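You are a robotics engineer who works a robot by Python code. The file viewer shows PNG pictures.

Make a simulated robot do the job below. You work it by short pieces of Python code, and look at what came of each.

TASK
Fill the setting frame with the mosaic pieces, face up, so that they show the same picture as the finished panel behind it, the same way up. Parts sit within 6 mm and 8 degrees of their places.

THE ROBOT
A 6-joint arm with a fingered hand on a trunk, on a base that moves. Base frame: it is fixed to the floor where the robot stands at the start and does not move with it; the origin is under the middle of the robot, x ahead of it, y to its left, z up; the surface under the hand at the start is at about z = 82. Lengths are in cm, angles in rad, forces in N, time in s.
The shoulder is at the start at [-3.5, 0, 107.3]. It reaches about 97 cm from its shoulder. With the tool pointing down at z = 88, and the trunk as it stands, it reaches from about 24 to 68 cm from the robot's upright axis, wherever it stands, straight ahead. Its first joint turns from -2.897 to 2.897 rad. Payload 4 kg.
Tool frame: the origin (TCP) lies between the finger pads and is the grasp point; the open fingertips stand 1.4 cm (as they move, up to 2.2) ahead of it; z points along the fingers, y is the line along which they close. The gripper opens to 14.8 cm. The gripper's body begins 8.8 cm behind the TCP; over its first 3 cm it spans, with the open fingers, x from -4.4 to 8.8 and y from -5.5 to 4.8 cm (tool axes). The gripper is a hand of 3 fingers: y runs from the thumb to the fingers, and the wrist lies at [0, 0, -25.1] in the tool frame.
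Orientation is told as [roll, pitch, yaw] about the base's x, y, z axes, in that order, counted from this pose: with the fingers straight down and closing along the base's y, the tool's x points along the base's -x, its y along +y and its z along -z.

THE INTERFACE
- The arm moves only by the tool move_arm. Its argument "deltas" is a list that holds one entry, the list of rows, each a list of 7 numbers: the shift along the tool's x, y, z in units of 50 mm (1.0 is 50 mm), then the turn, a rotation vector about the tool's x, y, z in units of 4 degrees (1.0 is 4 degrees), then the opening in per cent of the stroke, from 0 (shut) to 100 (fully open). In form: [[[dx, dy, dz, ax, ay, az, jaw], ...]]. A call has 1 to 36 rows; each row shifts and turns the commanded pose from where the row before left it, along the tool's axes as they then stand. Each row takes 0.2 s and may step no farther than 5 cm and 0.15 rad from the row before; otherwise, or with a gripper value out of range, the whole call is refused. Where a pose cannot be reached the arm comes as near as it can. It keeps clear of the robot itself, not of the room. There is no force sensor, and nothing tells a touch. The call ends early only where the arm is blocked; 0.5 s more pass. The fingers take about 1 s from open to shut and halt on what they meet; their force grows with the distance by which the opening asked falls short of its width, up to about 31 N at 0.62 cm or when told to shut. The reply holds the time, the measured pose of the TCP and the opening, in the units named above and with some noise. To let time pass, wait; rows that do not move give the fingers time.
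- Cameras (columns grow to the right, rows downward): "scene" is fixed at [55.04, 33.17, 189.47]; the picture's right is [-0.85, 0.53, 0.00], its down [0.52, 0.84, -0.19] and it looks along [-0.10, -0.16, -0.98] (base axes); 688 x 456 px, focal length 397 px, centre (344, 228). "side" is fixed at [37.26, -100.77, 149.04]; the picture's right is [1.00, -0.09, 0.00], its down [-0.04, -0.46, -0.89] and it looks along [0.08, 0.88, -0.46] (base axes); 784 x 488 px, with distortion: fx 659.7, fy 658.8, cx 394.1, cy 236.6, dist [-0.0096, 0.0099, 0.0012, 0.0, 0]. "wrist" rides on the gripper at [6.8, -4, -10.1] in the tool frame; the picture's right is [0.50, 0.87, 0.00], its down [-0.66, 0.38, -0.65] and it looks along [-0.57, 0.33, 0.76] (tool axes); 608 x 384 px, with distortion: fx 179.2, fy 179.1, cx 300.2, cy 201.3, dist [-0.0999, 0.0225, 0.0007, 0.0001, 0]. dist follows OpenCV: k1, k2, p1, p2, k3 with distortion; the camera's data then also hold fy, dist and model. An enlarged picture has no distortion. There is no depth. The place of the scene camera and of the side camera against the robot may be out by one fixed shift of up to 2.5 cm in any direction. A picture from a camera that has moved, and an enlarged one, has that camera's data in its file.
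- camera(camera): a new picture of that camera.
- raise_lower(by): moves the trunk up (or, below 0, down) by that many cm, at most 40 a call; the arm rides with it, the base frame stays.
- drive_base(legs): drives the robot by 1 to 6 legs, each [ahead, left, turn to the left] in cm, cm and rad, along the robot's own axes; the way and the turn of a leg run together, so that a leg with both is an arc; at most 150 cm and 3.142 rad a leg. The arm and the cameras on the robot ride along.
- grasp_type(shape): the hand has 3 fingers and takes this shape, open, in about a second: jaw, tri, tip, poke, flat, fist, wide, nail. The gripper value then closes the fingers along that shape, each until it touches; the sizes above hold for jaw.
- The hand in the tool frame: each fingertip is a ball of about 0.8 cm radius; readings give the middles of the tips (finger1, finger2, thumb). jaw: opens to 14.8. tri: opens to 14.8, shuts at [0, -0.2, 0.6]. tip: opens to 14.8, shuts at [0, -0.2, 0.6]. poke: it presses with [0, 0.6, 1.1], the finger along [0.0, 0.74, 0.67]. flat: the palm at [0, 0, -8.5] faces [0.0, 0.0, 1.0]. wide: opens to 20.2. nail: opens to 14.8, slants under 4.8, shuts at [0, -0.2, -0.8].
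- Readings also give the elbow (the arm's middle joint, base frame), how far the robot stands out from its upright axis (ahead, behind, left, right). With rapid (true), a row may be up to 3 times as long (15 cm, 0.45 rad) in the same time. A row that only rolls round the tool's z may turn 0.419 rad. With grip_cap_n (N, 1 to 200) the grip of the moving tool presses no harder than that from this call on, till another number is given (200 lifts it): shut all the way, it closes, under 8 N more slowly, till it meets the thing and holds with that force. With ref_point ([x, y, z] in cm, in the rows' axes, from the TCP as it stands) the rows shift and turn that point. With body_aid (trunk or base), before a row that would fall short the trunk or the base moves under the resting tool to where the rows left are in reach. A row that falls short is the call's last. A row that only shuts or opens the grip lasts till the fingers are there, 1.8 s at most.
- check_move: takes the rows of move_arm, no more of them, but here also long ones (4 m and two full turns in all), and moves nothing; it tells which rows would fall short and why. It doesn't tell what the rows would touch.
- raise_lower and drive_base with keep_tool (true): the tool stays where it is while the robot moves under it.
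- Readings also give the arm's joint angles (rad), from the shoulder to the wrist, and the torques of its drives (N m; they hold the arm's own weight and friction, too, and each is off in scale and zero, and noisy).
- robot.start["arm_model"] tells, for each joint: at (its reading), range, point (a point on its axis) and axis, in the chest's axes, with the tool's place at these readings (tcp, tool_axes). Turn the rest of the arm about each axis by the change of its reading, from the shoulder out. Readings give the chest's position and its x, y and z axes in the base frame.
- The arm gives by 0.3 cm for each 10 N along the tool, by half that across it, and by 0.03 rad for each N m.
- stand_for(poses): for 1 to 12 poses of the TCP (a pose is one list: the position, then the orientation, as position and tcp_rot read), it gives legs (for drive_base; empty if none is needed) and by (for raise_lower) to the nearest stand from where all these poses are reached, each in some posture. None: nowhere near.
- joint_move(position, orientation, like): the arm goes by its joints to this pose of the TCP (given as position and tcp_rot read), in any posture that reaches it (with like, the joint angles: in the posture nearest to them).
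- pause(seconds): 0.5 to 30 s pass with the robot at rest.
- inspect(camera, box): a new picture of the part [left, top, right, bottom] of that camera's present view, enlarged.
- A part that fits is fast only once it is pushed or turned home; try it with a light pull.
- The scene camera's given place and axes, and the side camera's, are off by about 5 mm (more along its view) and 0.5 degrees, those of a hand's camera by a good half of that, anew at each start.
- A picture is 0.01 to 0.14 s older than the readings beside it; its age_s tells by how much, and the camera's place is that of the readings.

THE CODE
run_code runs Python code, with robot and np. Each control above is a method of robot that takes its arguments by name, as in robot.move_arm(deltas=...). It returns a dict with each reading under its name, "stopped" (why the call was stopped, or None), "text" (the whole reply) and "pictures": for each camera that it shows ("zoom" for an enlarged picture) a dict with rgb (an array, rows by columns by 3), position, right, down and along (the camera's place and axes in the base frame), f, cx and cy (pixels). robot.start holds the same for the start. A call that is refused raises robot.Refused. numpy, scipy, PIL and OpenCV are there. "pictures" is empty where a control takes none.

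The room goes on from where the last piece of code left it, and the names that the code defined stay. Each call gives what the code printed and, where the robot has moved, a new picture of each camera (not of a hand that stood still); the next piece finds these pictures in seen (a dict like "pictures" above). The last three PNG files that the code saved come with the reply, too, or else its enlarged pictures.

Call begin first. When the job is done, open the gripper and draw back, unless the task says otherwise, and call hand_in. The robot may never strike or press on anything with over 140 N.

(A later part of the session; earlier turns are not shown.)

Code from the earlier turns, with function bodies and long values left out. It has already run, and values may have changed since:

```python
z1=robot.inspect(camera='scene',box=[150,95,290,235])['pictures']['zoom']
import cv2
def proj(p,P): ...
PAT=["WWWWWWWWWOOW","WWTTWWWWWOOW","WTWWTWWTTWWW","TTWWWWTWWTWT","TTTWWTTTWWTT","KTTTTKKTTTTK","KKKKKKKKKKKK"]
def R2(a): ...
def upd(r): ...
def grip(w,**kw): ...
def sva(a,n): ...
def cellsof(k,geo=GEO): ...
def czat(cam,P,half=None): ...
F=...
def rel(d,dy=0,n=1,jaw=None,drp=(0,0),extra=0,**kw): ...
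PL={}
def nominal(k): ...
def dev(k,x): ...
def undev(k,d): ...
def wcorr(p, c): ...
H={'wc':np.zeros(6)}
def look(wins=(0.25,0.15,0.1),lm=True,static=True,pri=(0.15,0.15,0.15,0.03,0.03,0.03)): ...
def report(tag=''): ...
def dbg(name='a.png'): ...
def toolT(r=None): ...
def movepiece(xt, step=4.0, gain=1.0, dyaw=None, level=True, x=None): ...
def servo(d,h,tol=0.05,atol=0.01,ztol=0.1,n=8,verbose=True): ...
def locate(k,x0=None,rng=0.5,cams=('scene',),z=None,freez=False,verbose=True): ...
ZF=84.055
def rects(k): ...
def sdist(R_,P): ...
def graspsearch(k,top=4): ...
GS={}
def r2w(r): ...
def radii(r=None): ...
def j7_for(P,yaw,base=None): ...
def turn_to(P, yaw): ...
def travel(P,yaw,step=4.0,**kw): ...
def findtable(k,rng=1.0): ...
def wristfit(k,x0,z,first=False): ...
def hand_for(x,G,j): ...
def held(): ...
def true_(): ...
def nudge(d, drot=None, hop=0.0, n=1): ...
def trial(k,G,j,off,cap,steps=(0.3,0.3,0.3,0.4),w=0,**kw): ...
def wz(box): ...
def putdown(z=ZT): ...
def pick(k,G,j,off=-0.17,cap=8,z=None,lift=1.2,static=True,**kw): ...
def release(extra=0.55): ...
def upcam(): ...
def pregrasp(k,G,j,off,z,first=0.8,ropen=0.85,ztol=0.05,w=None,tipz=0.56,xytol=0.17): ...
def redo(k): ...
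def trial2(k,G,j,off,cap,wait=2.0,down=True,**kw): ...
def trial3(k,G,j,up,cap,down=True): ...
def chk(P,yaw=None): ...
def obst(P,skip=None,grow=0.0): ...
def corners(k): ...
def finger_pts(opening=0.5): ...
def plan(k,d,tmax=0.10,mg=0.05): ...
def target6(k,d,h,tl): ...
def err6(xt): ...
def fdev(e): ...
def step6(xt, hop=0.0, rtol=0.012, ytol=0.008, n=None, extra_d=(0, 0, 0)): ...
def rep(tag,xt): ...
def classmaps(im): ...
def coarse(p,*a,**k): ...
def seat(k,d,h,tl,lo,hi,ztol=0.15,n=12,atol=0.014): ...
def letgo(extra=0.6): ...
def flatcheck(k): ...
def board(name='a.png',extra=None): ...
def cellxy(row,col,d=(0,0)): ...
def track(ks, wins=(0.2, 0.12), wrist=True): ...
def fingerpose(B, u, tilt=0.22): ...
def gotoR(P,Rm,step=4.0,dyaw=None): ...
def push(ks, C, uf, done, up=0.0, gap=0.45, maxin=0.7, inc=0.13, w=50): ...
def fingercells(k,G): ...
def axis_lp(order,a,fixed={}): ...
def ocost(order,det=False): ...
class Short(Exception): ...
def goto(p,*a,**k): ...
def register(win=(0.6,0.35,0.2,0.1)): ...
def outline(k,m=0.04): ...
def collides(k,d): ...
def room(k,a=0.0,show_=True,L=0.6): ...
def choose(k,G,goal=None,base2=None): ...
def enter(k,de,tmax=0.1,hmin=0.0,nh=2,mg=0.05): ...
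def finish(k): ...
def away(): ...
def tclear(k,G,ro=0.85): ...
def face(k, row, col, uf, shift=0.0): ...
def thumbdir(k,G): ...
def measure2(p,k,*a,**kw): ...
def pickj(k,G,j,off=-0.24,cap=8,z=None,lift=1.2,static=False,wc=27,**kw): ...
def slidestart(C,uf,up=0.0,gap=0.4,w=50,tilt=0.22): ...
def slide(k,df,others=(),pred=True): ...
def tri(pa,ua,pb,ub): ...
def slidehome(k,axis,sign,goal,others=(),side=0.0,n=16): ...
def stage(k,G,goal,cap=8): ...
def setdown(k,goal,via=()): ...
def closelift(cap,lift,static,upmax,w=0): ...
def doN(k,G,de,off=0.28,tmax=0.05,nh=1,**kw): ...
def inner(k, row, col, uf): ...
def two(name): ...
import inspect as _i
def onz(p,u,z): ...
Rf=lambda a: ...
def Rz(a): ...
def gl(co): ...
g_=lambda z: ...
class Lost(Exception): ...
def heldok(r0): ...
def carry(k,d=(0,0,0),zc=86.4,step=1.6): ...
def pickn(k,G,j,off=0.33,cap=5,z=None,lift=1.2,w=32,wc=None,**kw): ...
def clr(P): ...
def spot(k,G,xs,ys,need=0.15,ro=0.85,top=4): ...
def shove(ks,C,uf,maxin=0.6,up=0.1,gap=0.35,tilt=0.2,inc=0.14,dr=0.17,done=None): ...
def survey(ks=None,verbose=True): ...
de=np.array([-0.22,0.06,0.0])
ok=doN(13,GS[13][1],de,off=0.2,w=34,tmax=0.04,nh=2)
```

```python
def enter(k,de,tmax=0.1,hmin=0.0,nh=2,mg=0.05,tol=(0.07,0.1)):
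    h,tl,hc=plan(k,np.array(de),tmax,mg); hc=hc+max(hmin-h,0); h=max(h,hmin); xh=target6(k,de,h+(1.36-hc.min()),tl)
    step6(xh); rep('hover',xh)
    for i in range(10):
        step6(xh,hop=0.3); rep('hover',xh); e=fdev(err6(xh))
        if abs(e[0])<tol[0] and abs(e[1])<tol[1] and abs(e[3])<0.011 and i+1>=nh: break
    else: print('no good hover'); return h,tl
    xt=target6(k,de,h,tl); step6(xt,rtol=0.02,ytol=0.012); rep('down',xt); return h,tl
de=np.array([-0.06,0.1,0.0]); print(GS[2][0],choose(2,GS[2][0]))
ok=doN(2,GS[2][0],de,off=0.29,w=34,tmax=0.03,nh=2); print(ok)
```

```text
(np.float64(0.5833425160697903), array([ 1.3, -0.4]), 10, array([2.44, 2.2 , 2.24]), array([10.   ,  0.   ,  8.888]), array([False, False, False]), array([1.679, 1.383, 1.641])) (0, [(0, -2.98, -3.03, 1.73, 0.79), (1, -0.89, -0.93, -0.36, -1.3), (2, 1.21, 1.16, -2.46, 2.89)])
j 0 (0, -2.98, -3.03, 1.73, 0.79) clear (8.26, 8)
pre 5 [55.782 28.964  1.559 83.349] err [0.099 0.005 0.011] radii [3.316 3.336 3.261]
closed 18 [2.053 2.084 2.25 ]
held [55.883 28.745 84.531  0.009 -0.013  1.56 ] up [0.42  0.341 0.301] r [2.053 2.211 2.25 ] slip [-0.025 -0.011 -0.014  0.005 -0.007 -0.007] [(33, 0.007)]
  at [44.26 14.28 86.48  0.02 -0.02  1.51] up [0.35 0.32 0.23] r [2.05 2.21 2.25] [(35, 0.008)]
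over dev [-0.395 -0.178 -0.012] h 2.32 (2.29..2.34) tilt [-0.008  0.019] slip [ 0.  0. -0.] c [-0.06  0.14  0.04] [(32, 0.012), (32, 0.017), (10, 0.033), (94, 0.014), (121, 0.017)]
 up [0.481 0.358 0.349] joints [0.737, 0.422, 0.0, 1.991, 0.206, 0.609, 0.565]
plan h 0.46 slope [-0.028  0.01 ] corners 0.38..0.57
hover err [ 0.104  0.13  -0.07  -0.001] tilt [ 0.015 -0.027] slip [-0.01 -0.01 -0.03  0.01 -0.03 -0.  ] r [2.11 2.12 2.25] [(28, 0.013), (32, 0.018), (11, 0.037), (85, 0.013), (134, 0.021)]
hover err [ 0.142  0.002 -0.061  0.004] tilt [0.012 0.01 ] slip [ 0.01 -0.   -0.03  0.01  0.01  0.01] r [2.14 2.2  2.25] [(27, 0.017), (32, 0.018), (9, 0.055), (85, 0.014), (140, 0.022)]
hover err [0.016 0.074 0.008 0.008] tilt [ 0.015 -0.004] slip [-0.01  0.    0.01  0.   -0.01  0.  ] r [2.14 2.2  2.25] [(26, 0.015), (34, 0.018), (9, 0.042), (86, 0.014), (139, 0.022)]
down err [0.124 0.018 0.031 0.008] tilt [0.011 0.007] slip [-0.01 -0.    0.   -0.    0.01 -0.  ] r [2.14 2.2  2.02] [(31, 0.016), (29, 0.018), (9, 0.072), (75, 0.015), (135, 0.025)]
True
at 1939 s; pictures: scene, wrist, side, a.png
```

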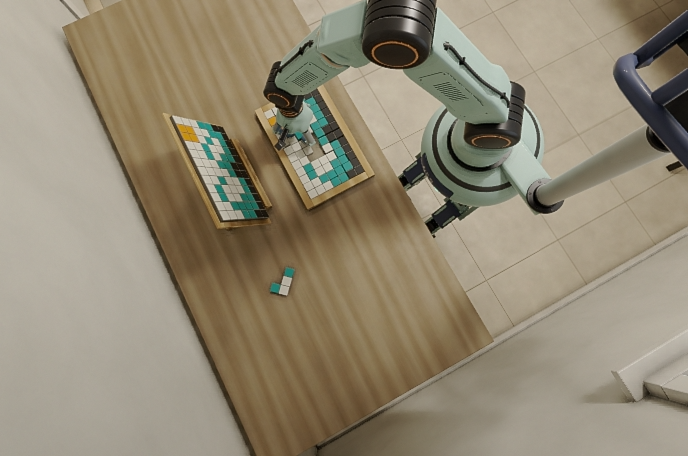

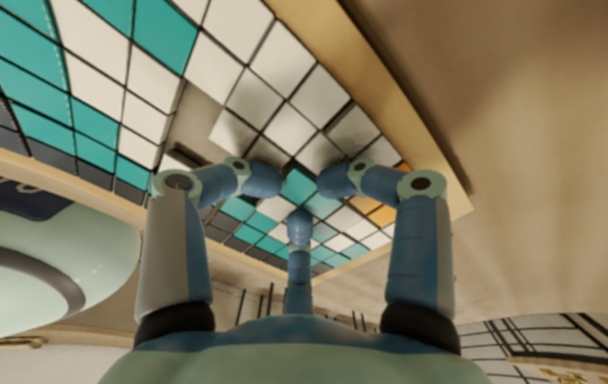

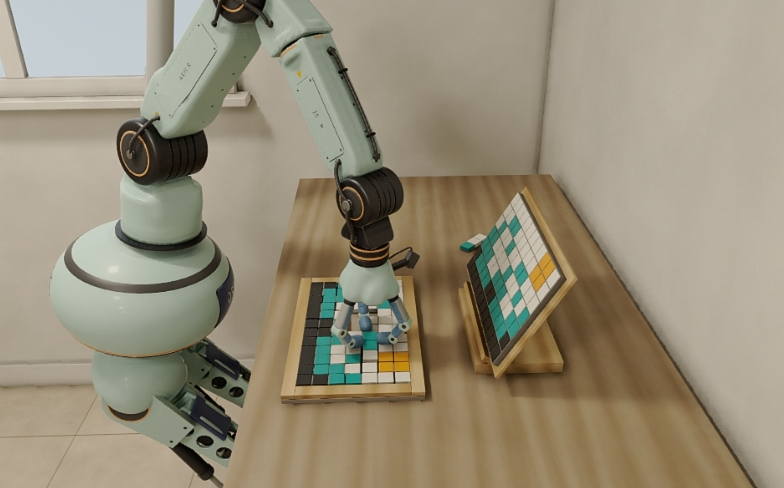

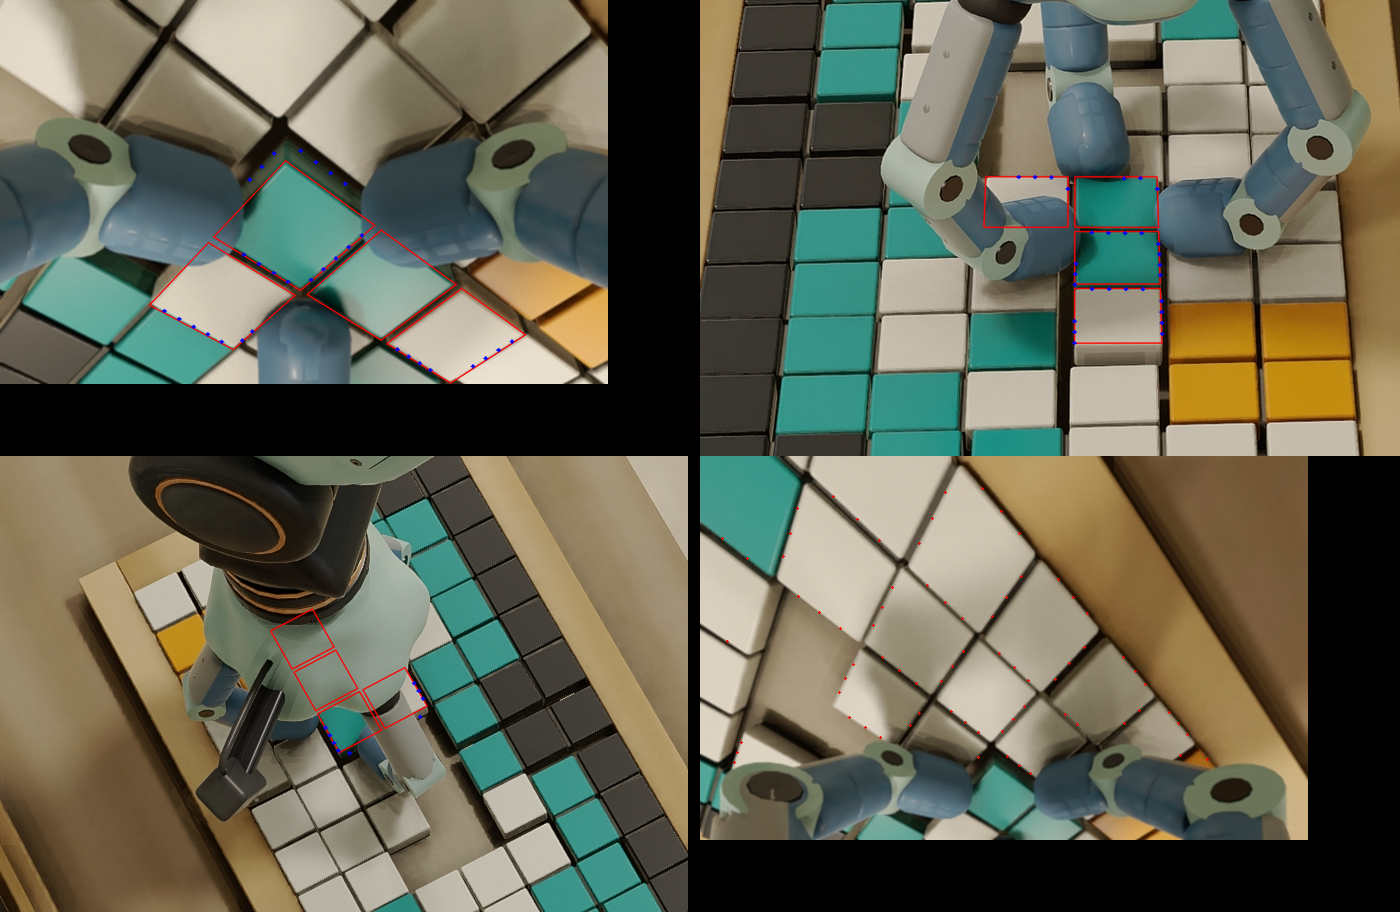

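```python
finish(2)
shove([2],face(2,3,7,(0,-1),shift=0.0),(0,-1),up=0.1,gap=0.35,tilt=0.18,maxin=0.6)
shove([4],face(4,2,5,(0,-1),shift=0.0),(0,-1),up=0.2,gap=0.15,tilt=0.15,maxin=0.95)
away(); PL[4]=undev(4,[0.15,-0.15,0]); survey([2,4,13,18,7,10,1,20]); print(room(8,L=0.9)); board()
```

```text
2 dev [0.004 0.064 0.001] moved 0.09 50 0.030
16 dev [-0.142 -0.111  0.   ] moved 0.00 28 0.003
9 dev [-0.128 -0.213 -0.01 ] moved 0.00 29 0.010
5 dev [-0.219 -0.209  0.   ] moved 0.00 44 0.013
17 dev [-0.041 -0.12   0.001] moved 0.00 40 0.021
19 dev [ 0.067 -0.115  0.   ] moved 0.00 44 0.014
14 dev [-0.128 -0.258  0.002] moved 0.00 21 0.008
7 dev [-0.199 -0.295  0.007] moved 0.01 29 0.017
10 dev [-0.129 -0.044 -0.017] moved 0.00 33 0.015
4 dev [ 0.171  0.376 -0.003] moved 0.00 56 0.015
18 dev [ 0.084  0.295 -0.001] moved 0.00 44 0.017
13 dev [ 0.076 -0.006 -0.001] moved 0.01 44 0.014
2 flat? corners -0.04..0.07 [48, 44] [0.038 0.088 0.004]
[(-0.1, 4.47), (0.04, 4.47), (0.18, 4.47), (0.32, 4.47), (0.46, 4.56), (0.6, 4.68)] z 0.26
[(-0.01, 4.5), (0.13, 4.49), (0.27, 4.49), (0.41, 4.49), (0.55, 4.49), (0.69, 4.55), (0.83, 4.6), (0.97, 4.6)] z 0.38
2 dev [ 0.06  -0.195  0.023] moved 0.26 47 0.024
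4 dev [ 0.124 -0.259  0.006] moved 0.11 60 0.015
13 dev [ 0.07  -0.145  0.006] moved 0.14 46 0.016
18 dev [ 0.083  0.293 -0.001] moved 0.00 44 0.014
7 dev [-0.2   -0.294  0.006] moved 0.00 29 0.016
10 dev [-0.129 -0.048 -0.015] moved 0.00 31 0.013
1 dev [0.051 0.188 0.004] moved 0.00 37 0.021
20 dev [0.041 0.199 0.003] moved 0.01 40 0.010
8 room x -0.15..0.15  y -0.30..0.25 best 0.0 0.0
(array([0., 0., 0.]), (np.float64(-0.14999999999999936), np.float64(0.1500000000000009)), (np.float64(-0.2999999999999995), np.float64(0.250000000000001)))
at 1974 s; pictures: scene, wrist, side, a.png
```

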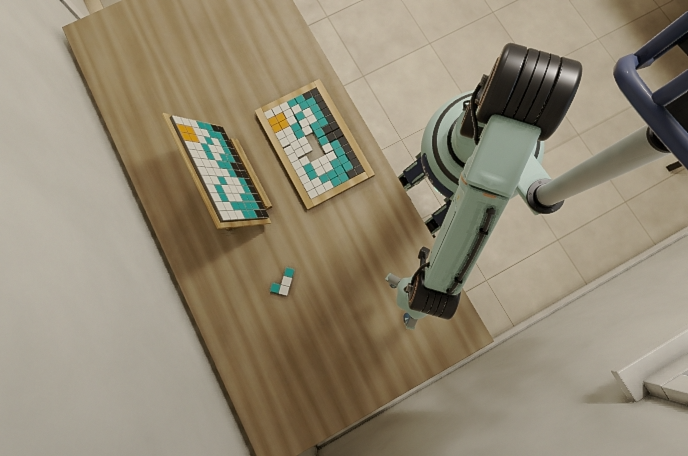

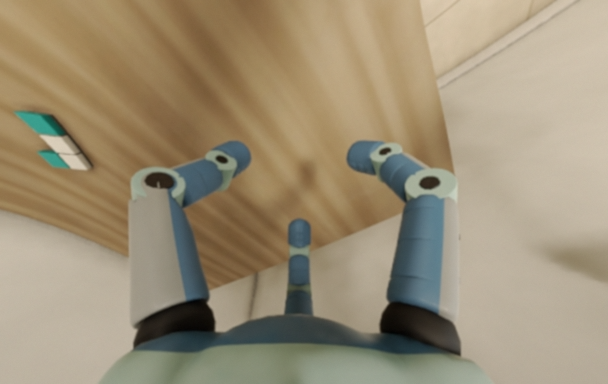

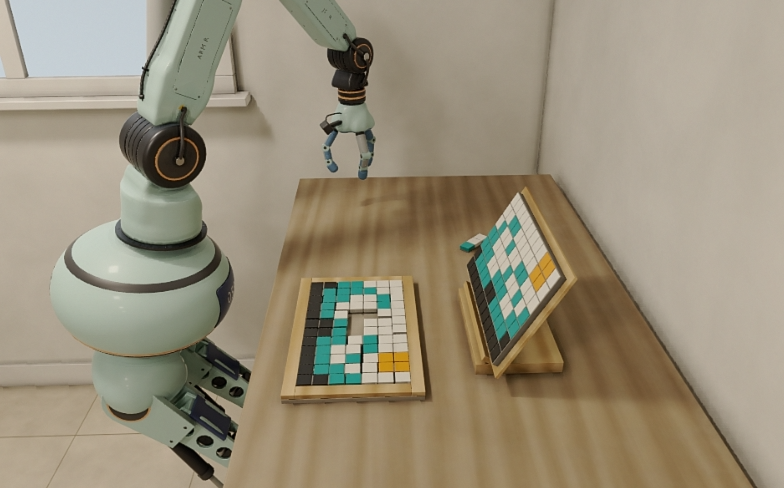

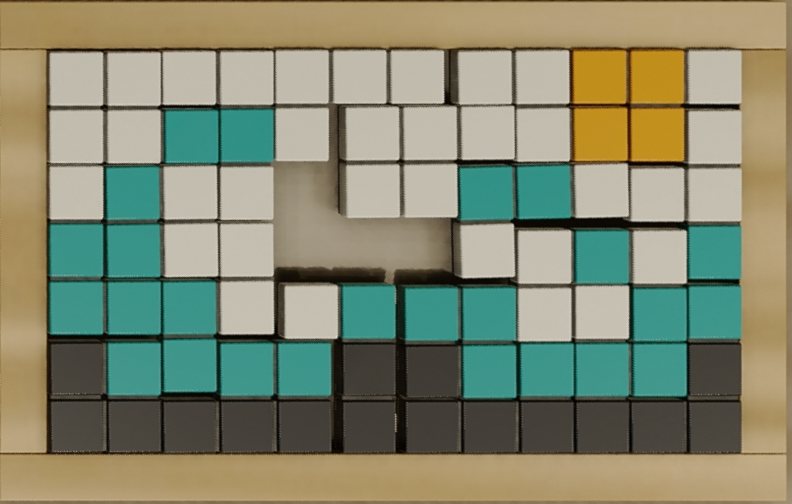

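```python
shove([10],face(10,4,4,(-1,0),shift=0.15),(-1,0),up=0.05,gap=0.35,tilt=0.18,maxin=0.4)
away(); survey([10,3,7,1,4,18]); print(room(8,L=0.9)); print(findtable(8),GS[8][0],choose(8,GS[8][0])); board()
```

```text
[(-0.1, 4.47), (0.04, 4.47), (0.18, 4.51), (0.32, 4.63), (0.46, 4.76)] z 0.03
10 dev [-0.132 -0.004 -0.002] moved 0.04 30 0.013
3 dev [-0.142  0.21  -0.002] moved 0.00 39 0.028
7 dev [-0.198 -0.307  0.001] moved 0.01 33 0.028
1 dev [0.06  0.196 0.004] moved 0.01 36 0.021
4 dev [ 0.125 -0.259  0.005] moved 0.00 59 0.014
18 dev [ 0.083  0.293 -0.001] moved 0.00 44 0.014
8 room x -0.20..0.15  y -0.30..0.25 best 0.0 0.0
(array([0., 0., 0.]), (np.float64(-0.1999999999999994), np.float64(0.1500000000000009)), (np.float64(-0.2999999999999995), np.float64(0.250000000000001)))
True (np.float64(0.5833425160697909), array([1.3, 0.4]), 110, array([2.24, 2.2 , 2.44]), array([ 8.888,  0.   , 10.   ]), array([False, False, False]), array([1.641, 1.383, 1.679])) (0, [(0, -2.03, -1.28, 0.58, -0.84), (1, 0.07, 0.81, -1.51, -2.93), (2, 2.16, 2.91, 2.68, 1.26)])
at 1988 s; pictures: scene, wrist, side, a.png
```

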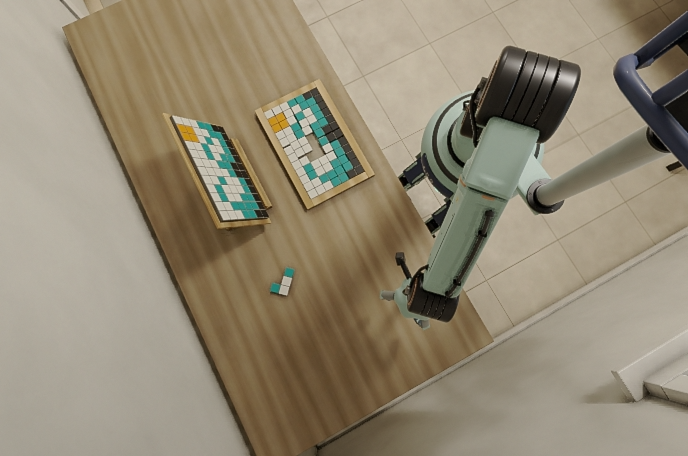

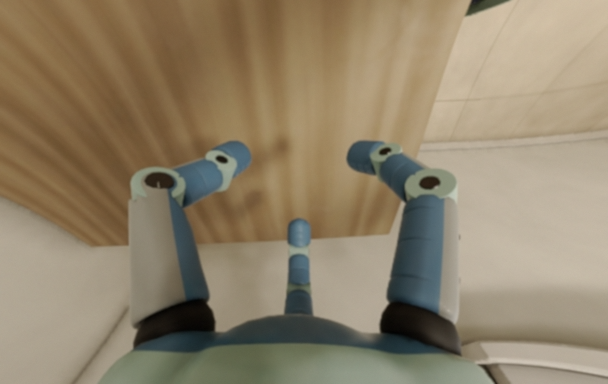

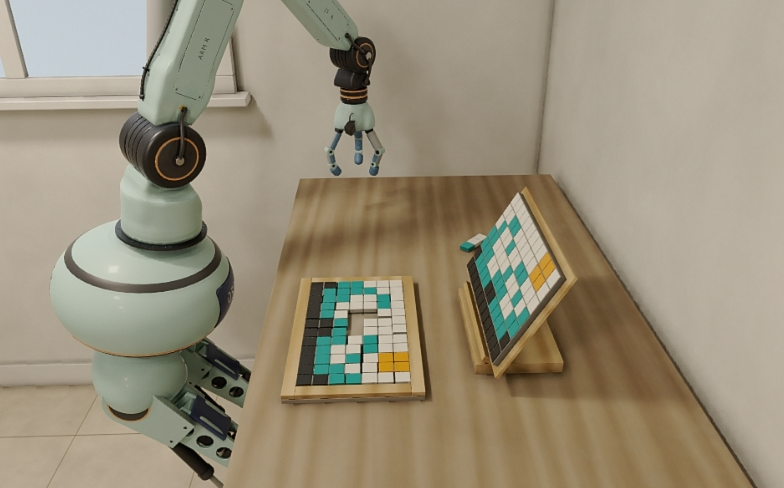

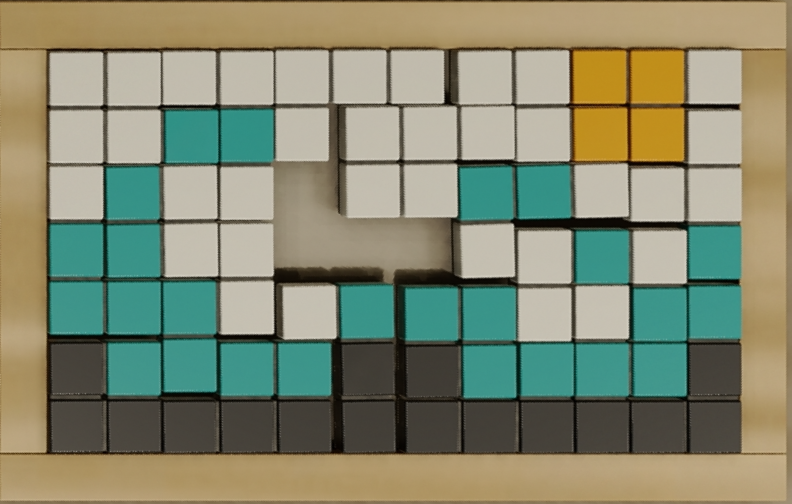

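```python
de=np.array([-0.03,-0.02,0.0])
ok=doN(8,GS[8][0],de,off=0.29,w=34,tmax=0.03,nh=2); print(ok)
```

```text
j 0 (0, -2.03, -1.28, 0.58, -0.84) clear (9, None)
pre 4 [66.334 19.784  0.762 83.187] err [ 0.035 -0.081 -0.024] radii [3.362 3.255 3.29 ]
closed 18 [2.162 2.204 2.24 ]
held [66.172 19.745 84.402  0.023  0.     0.792] up [0.268 0.425 0.274] r [2.162 2.138 2.24 ] slip [-0.001  0.    -0.007  0.011 -0.001 -0.003] [(37, 0.007)]
  at [43.97 14.02 86.37  0.01  0.01  1.51] up [0.25 0.36 0.28] r [2.16 2.18 2.09] [(39, 0.008)]
over dev [-0.208 -0.294 -0.001] h 2.32 (2.18..2.48) tilt [ 0.035 -0.053] slip [-0.  0.  0.] c [-0.06  0.04  0.05] [(45, 0.018), (30, 0.021), (13, 0.044), (121, 0.018), (197, 0.03)]
 up [0.381 0.474 0.491] joints [0.625, 0.312, 0.0, 2.183, 0.23, 0.506, -1.075]
plan h 0.38 slope [0.012 0.028] corners 0.24..0.49
hover err [ 0.031 -0.016 -0.098  0.006] tilt [0.01  0.005] slip [ 0.02 -0.02 -0.04  0.01  0.01  0.01] r [2.13 2.13 2.12] [(44, 0.012), (29, 0.014), (10, 0.043), (105, 0.021), (195, 0.029)]
hover err [ 0.095  0.073 -0.005  0.   ] tilt [0.004 0.029] slip [ 0.01 -0.    0.04 -0.01  0.02 -0.01] r [2.13 2.22 2.16] [(43, 0.013), (32, 0.016), (10, 0.036), (105, 0.02), (201, 0.03)]
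hover err [0.241 0.048 0.033 0.001] tilt [-0.     0.006] slip [-0.01  0.01  0.02 -0.   -0.    0.  ] r [2.13 2.22 2.16] [(42, 0.01), (29, 0.027), (10, 0.035), (110, 0.019), (190, 0.03)]
hover err [ 0.147  0.065 -0.086 -0.001] tilt [-0.004  0.001] slip [ 0.01 -0.01 -0.02 -0.01 -0.01 -0.  ] r [2.13 2.22 2.16] [(42, 0.011), (30, 0.018), (10, 0.035), (105, 0.02), (193, 0.03)]
hover err [ 0.068  0.115 -0.042 -0.001] tilt [-0.005  0.002] slip [ 0. -0. -0. -0.  0. -0.] r [2.13 2.22 2.16] [(41, 0.011), (28, 0.024), (11, 0.05), (108, 0.02), (197, 0.03)]
hover err [-0.002  0.027  0.038 -0.005] tilt [0.002 0.003] slip [-0.01  0.01  0.    0.01  0.   -0.  ] r [2.13 2.17 2.16] [(44, 0.014), (30, 0.038), (10, 0.03), (105, 0.019), (194, 0.032)]
down err [-0.047 -0.038 -0.141  0.004] tilt [-0.004 -0.008] slip [-0.02 -0.   -0.05 -0.01 -0.01  0.01] r [2.13 2.17 2.17] [(44, 0.009), (26, 0.018), (10, 0.064), (92, 0.02), (202, 0.024)]
True
at 2025 s; pictures: scene, wrist, side, a.png
```

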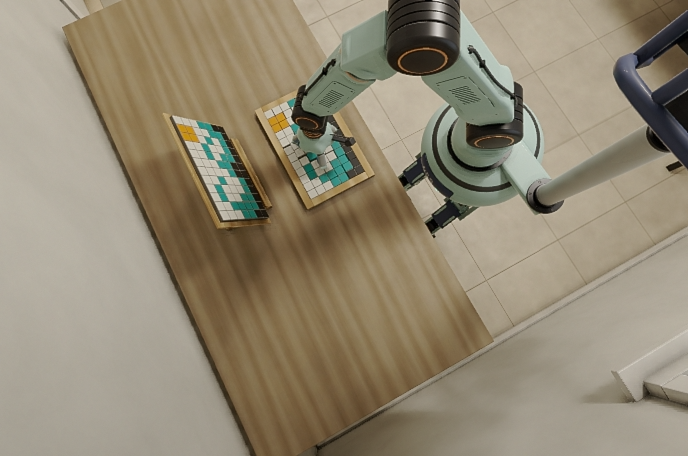

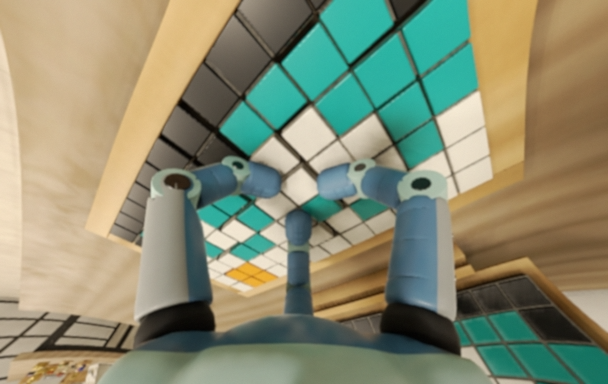

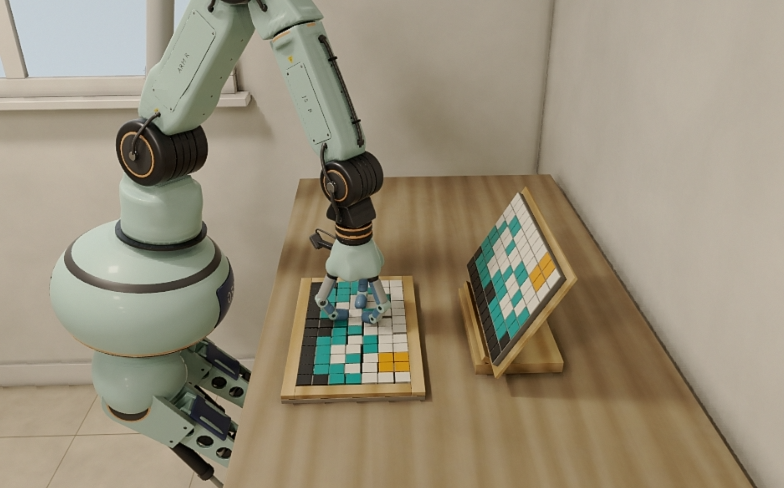

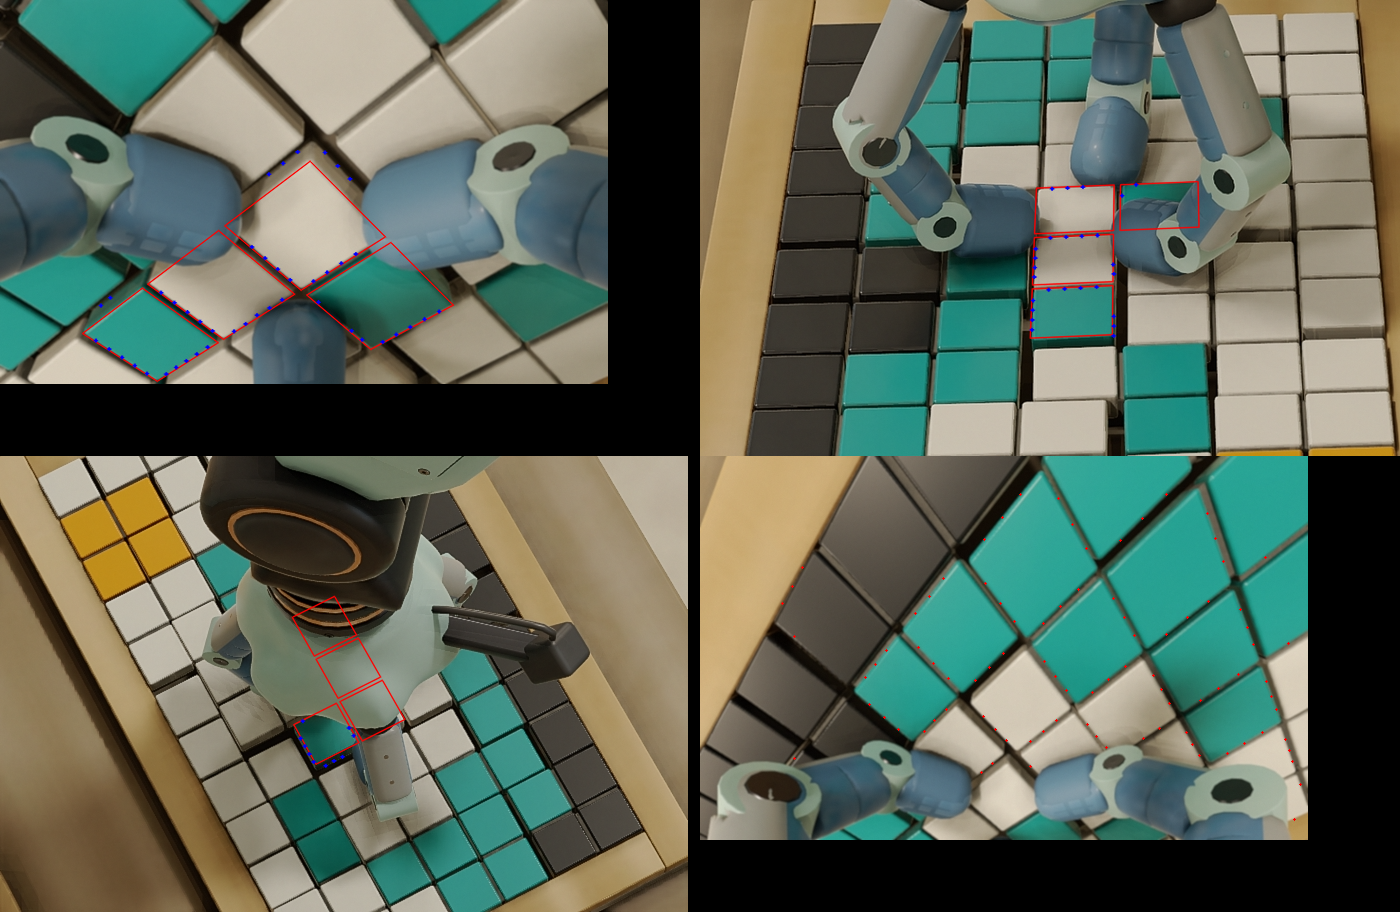

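```python
letgo(); away(); PL[8]=H['xrel'][[0,1,5]]; survey()
board('a.png') if 'name' in _i.signature(board).parameters else board()
sva(czat('side',[*F[:2],ZF],95)['rgb'],'b.png')
```

```text
20 dev [0.043 0.195 0.004] moved 0.00 40 0.009
15 dev [-0.002  0.109 -0.004] moved 0.00 52 0.014
11 dev [0.044 0.132 0.013] moved 0.00 38 0.010
6 dev [ 0.033  0.109 -0.007] moved 0.00 40 0.025
12 dev [-0.137  0.118  0.005] moved 0.02 19 0.011
1 dev [0.047 0.188 0.003] moved 0.01 38 0.021
3 dev [-0.142  0.21  -0.002] moved 0.00 39 0.025
16 dev [-0.142 -0.111  0.   ] moved 0.00 28 0.003
9 dev [-0.128 -0.213 -0.01 ] moved 0.00 29 0.010
5 dev [-0.219 -0.209  0.   ] moved 0.00 44 0.014
17 dev [-0.044 -0.119 -0.001] moved 0.00 39 0.017
19 dev [ 0.067 -0.115 -0.   ] moved 0.00 44 0.014
14 dev [-0.128 -0.257  0.002] moved 0.00 21 0.007
7 dev [-0.195 -0.306 -0.   ] moved 0.00 31 0.023
10 dev [-0.136 -0.013 -0.001] moved 0.01 30 0.013
4 dev [ 0.119 -0.259  0.007] moved 0.01 56 0.013
18 dev [ 0.081  0.293 -0.   ] moved 0.00 44 0.013
13 dev [ 0.063 -0.152  0.006] moved 0.01 47 0.016
2 dev [ 0.053 -0.199  0.022] moved 0.01 43 0.022
8 dev [-0.085 -0.104 -0.004] moved 0.03 47 0.014
at 2031 s; pictures: scene, wrist, side, a.png, b.png
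```

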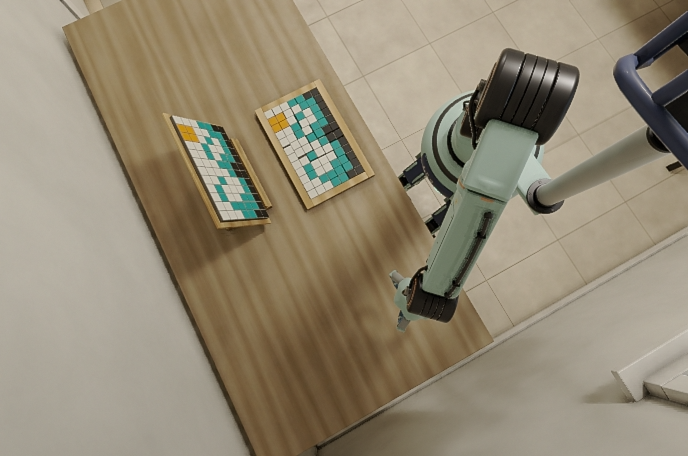

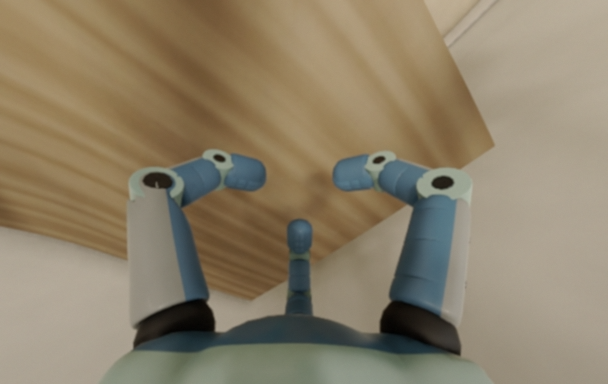

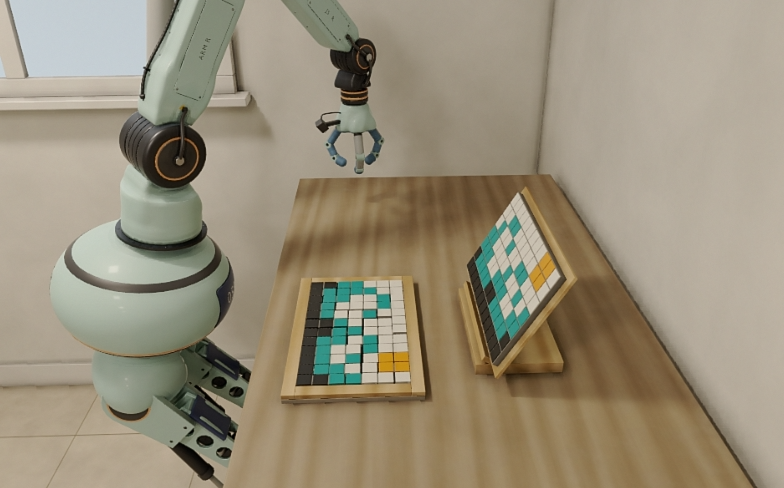

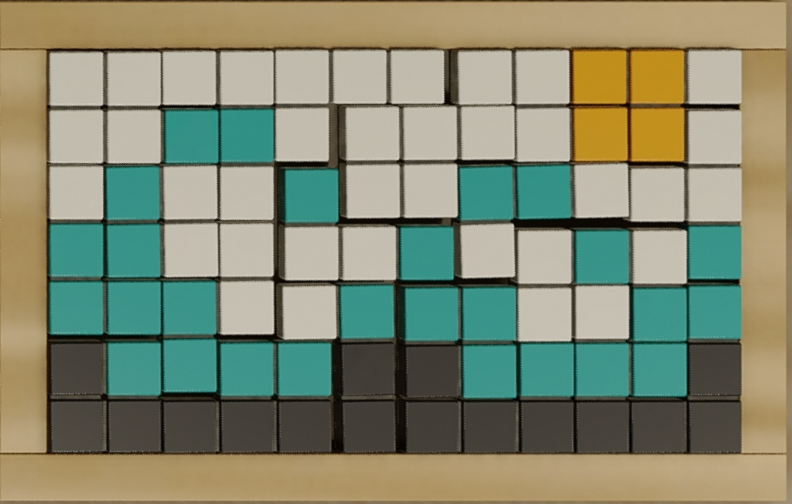

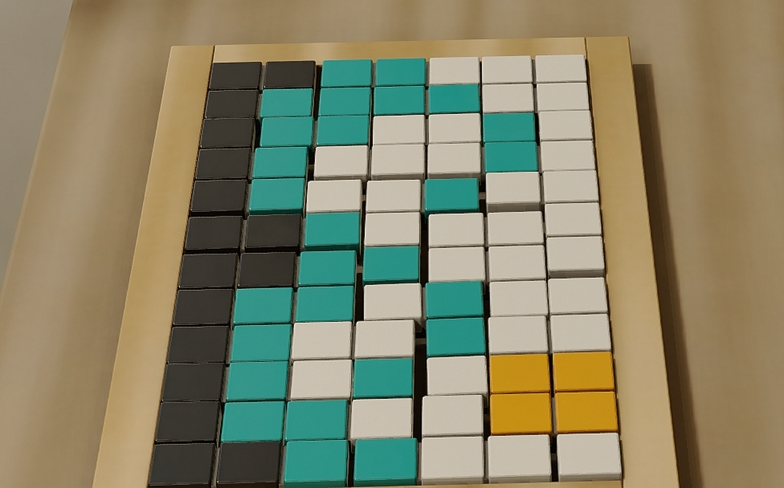

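```python
upd(robot.grasp_type(shape='jaw')); grip(100); rel([0,0,5],n=2); upd(robot.pause(seconds=3))
for k in PL: flatcheck(k)
print('max offset cm %.2f, max turn deg %.1f'%(max(np.hypot(*dev(k,PL[k])[:2]) for k in PL),max(abs(np.degrees(dev(k,PL[k])[2])) for k in PL)),len(PL))
zp=robot.inspect(camera='scene',box=[150,95,290,235])['pictures']['zoom']
for sl_ in [np.s_[60:200,100:260],np.s_[260:400,200:380]]: print('panel shift px',np.round(cv2.phaseCorrelate(g_(z1)[sl_].copy(),g_(zp)[sl_].copy())[0],2))
Hm_=cv2.getPerspectiveTransform(np.float32([[354,407],[499,398],[354,102],[188,67]]),np.float32([[0,0],[0,350],[600,350],[600,0]]))
pan=cv2.warpPerspective(np.asarray(zp['rgb']),Hm_,(600,350))
zb=czat('scene',[*F[:2],ZF],100)
cs_=np.float32([proj(zb,np.array([*(F[:2]+R2(F[2])@np.array(v)),ZF])) for v in [(8.4,14.4),(-8.4,14.4),(-8.4,-14.4),(8.4,-14.4)]])
brd=cv2.warpPerspective(np.asarray(zb['rgb']),cv2.getPerspectiveTransform(cs_,np.float32([[0,0],[0,350],[600,350],[600,0]])),(600,350))
def cls(im):
    o=[]
    for r_ in range(7):
        s_=''
        for c_ in range(12):
            R_,G_,B_=np.median(im[r_*50+15:r_*50+35,c_*50+15:c_*50+35].reshape(-1,3),0).astype(float)
            s_+='K' if max(R_,G_,B_)<100 else 'T' if G_>1.6*R_ else 'O' if R_>2*B_ else 'W'
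        o.append(s_)
    return o
print(cls(pan)==cls(brd),cls(brd)==PAT); print('\n'.join(a_+'  '+b_ for a_,b_ in zip(cls(pan),cls(brd))))
sva(np.concatenate([pan,np.zeros((350,20,3)),brd],1),'a.png'); sva(czat('side',[*F[:2]+[0,-3],ZF],110)['rgb'],'b.png')
```

```text
20 flat? corners 0.01..0.01 [40, 36] [0.046 0.201 0.002]
15 flat? corners -0.01..0.02 [52, 52] [ 0.005  0.108 -0.002]
11 flat? corners -0.02..0.04 [40, 40] [0.056 0.141 0.014]
6 flat? corners -0.05..0.02 [40, 38] [ 0.05   0.101 -0.007]
12 flat? corners -0.08..0.16 [24, 26] [-0.113  0.09   0.022]
1 flat? corners -0.05..0.06 [39, 38] [0.064 0.207 0.007]
3 flat? corners -0.08..0.11 [38, 39] [-0.122  0.198  0.005]
16 flat? corners -0.03..0.11 [28, 23] [-0.122 -0.105 -0.005]
9 flat? corners -0.04..0.05 [28, 38] [-0.123 -0.21  -0.003]
5 flat? corners -0.00..0.03 [45, 48] [-0.206 -0.202  0.001]
17 flat? corners 0.02..0.03 [40, 40] [-0.023 -0.107  0.001]
19 flat? corners 0.01..0.04 [44, 42] [ 0.09 -0.1   0.  ]
14 flat? corners -0.14..0.36 [28, 28] [-0.078 -0.29  -0.004]
7 flat? corners -0.01..0.01 [36, 38] [-0.197 -0.307  0.006]
10 flat? corners -0.04..0.35 [31, 33] [-0.089 -0.032  0.014]
4 flat? corners 0.01..0.05 [56, 51] [ 0.141 -0.246  0.007]
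18 flat? corners -0.01..0.04 [44, 43] [0.096 0.3   0.001]
13 flat? corners 0.02..0.04 [48, 42] [ 0.083 -0.137  0.006]
2 flat? corners -0.01..0.06 [44, 42] [ 0.08  -0.182  0.023]
8 flat? corners -0.00..0.03 [48, 40] [-0.068 -0.099 -0.002]
max offset cm 0.36, max turn deg 1.3 20
panel shift px [-0.18 -0.21]
panel shift px [-0.01 -0.27]
True True
WWWWWWWWWOOW  WWWWWWWWWOOW
WWTTWWWWWOOW  WWTTWWWWWOOW
WTWWTWWTTWWW  WTWWTWWTTWWW
TTWWWWTWWTWT  TTWWWWTWWTWT
TTTWWTTTWWTT  TTTWWTTTWWTT
KTTTTKKTTTTK  KTTTTKKTTTTK
KKKKKKKKKKKK  KKKKKKKKKKKK
at 2036 s; pictures: scene, wrist, side, a.png, b.png
```

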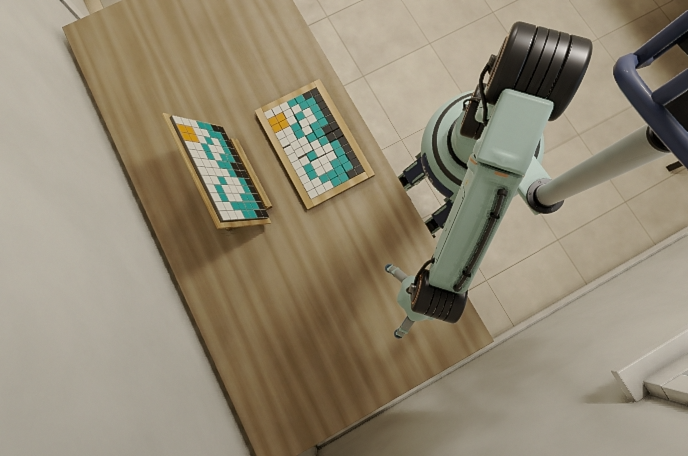

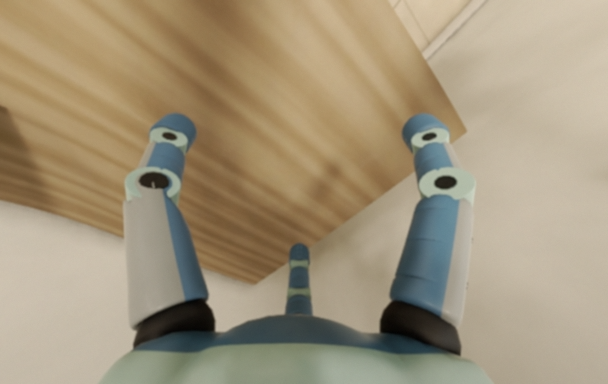

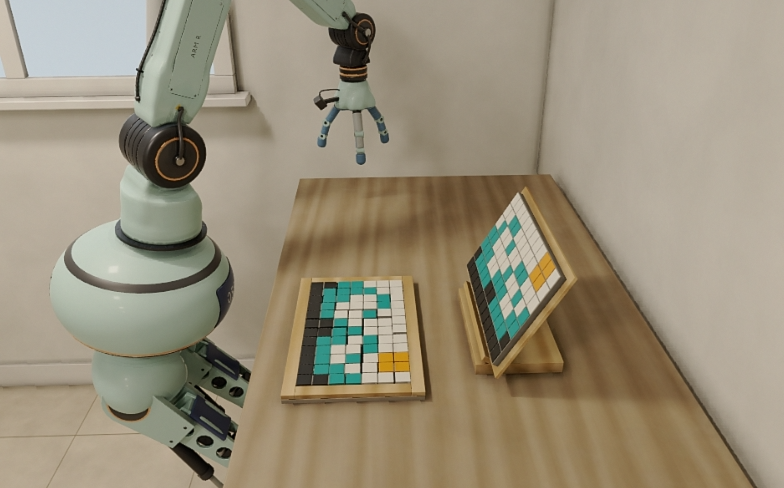

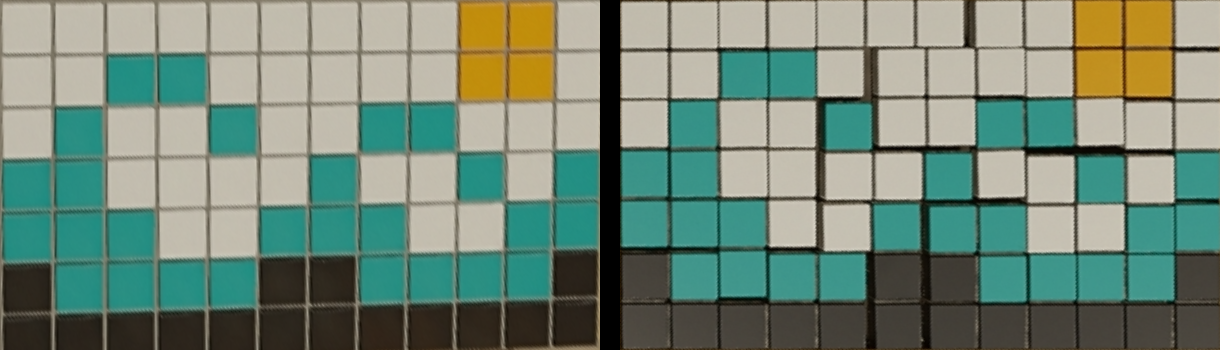

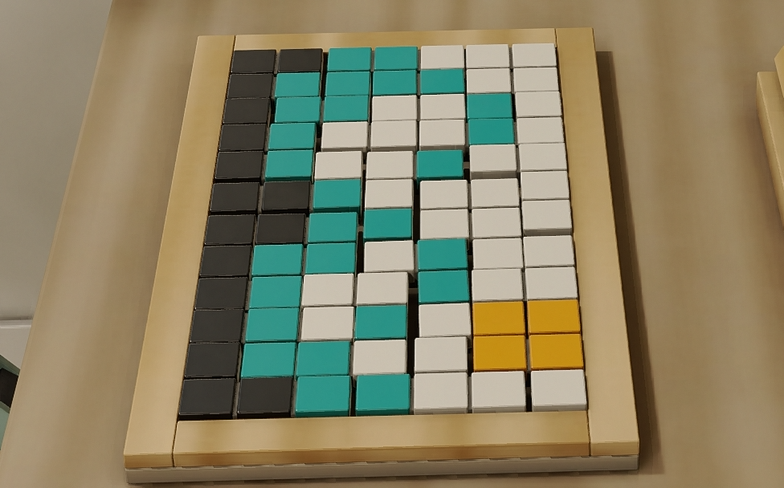

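```python
Pm=np.array([*((PL[10][:2]+PL[14][:2])/2+[-1.0,0]),ZF])
zs=czat('side',Pm,42); im=np.clip(255*(np.asarray(zs['rgb'])/255.)**0.6,0,255).astype('uint8').copy()
for k in (10,14,3,9,7):
    x=PL[k]
    for c_ in cellsof(k):
        q_=np.array([proj(zs,np.array([*(x[:2]+R2(x[2])@(c_+1.08*np.array(v))),ZF])) for v in [(1,1),(1,-1),(-1,-1),(-1,1)]])
        for u_ in q_: cv2.circle(im,tuple(np.round(u_).astype(int)),2,(255,0,0),-1)
sva(im,'a.png')
```

```text
at 2036 s; pictures: a.png
```

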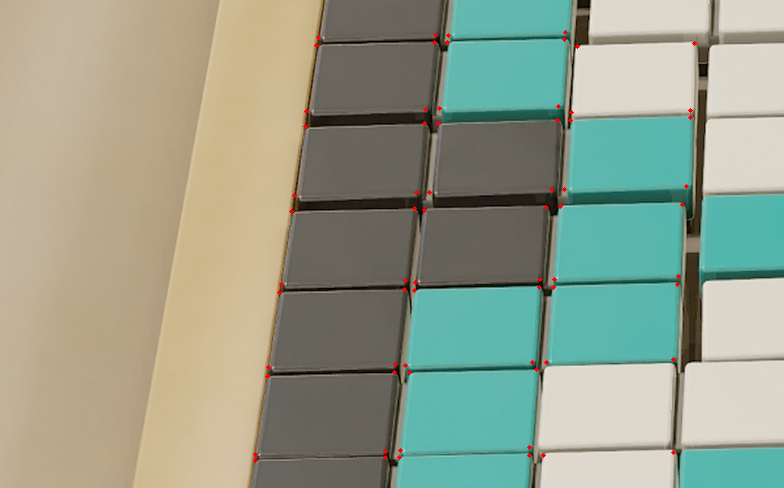

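Request:
hand_in()

```text
Handed in.
```

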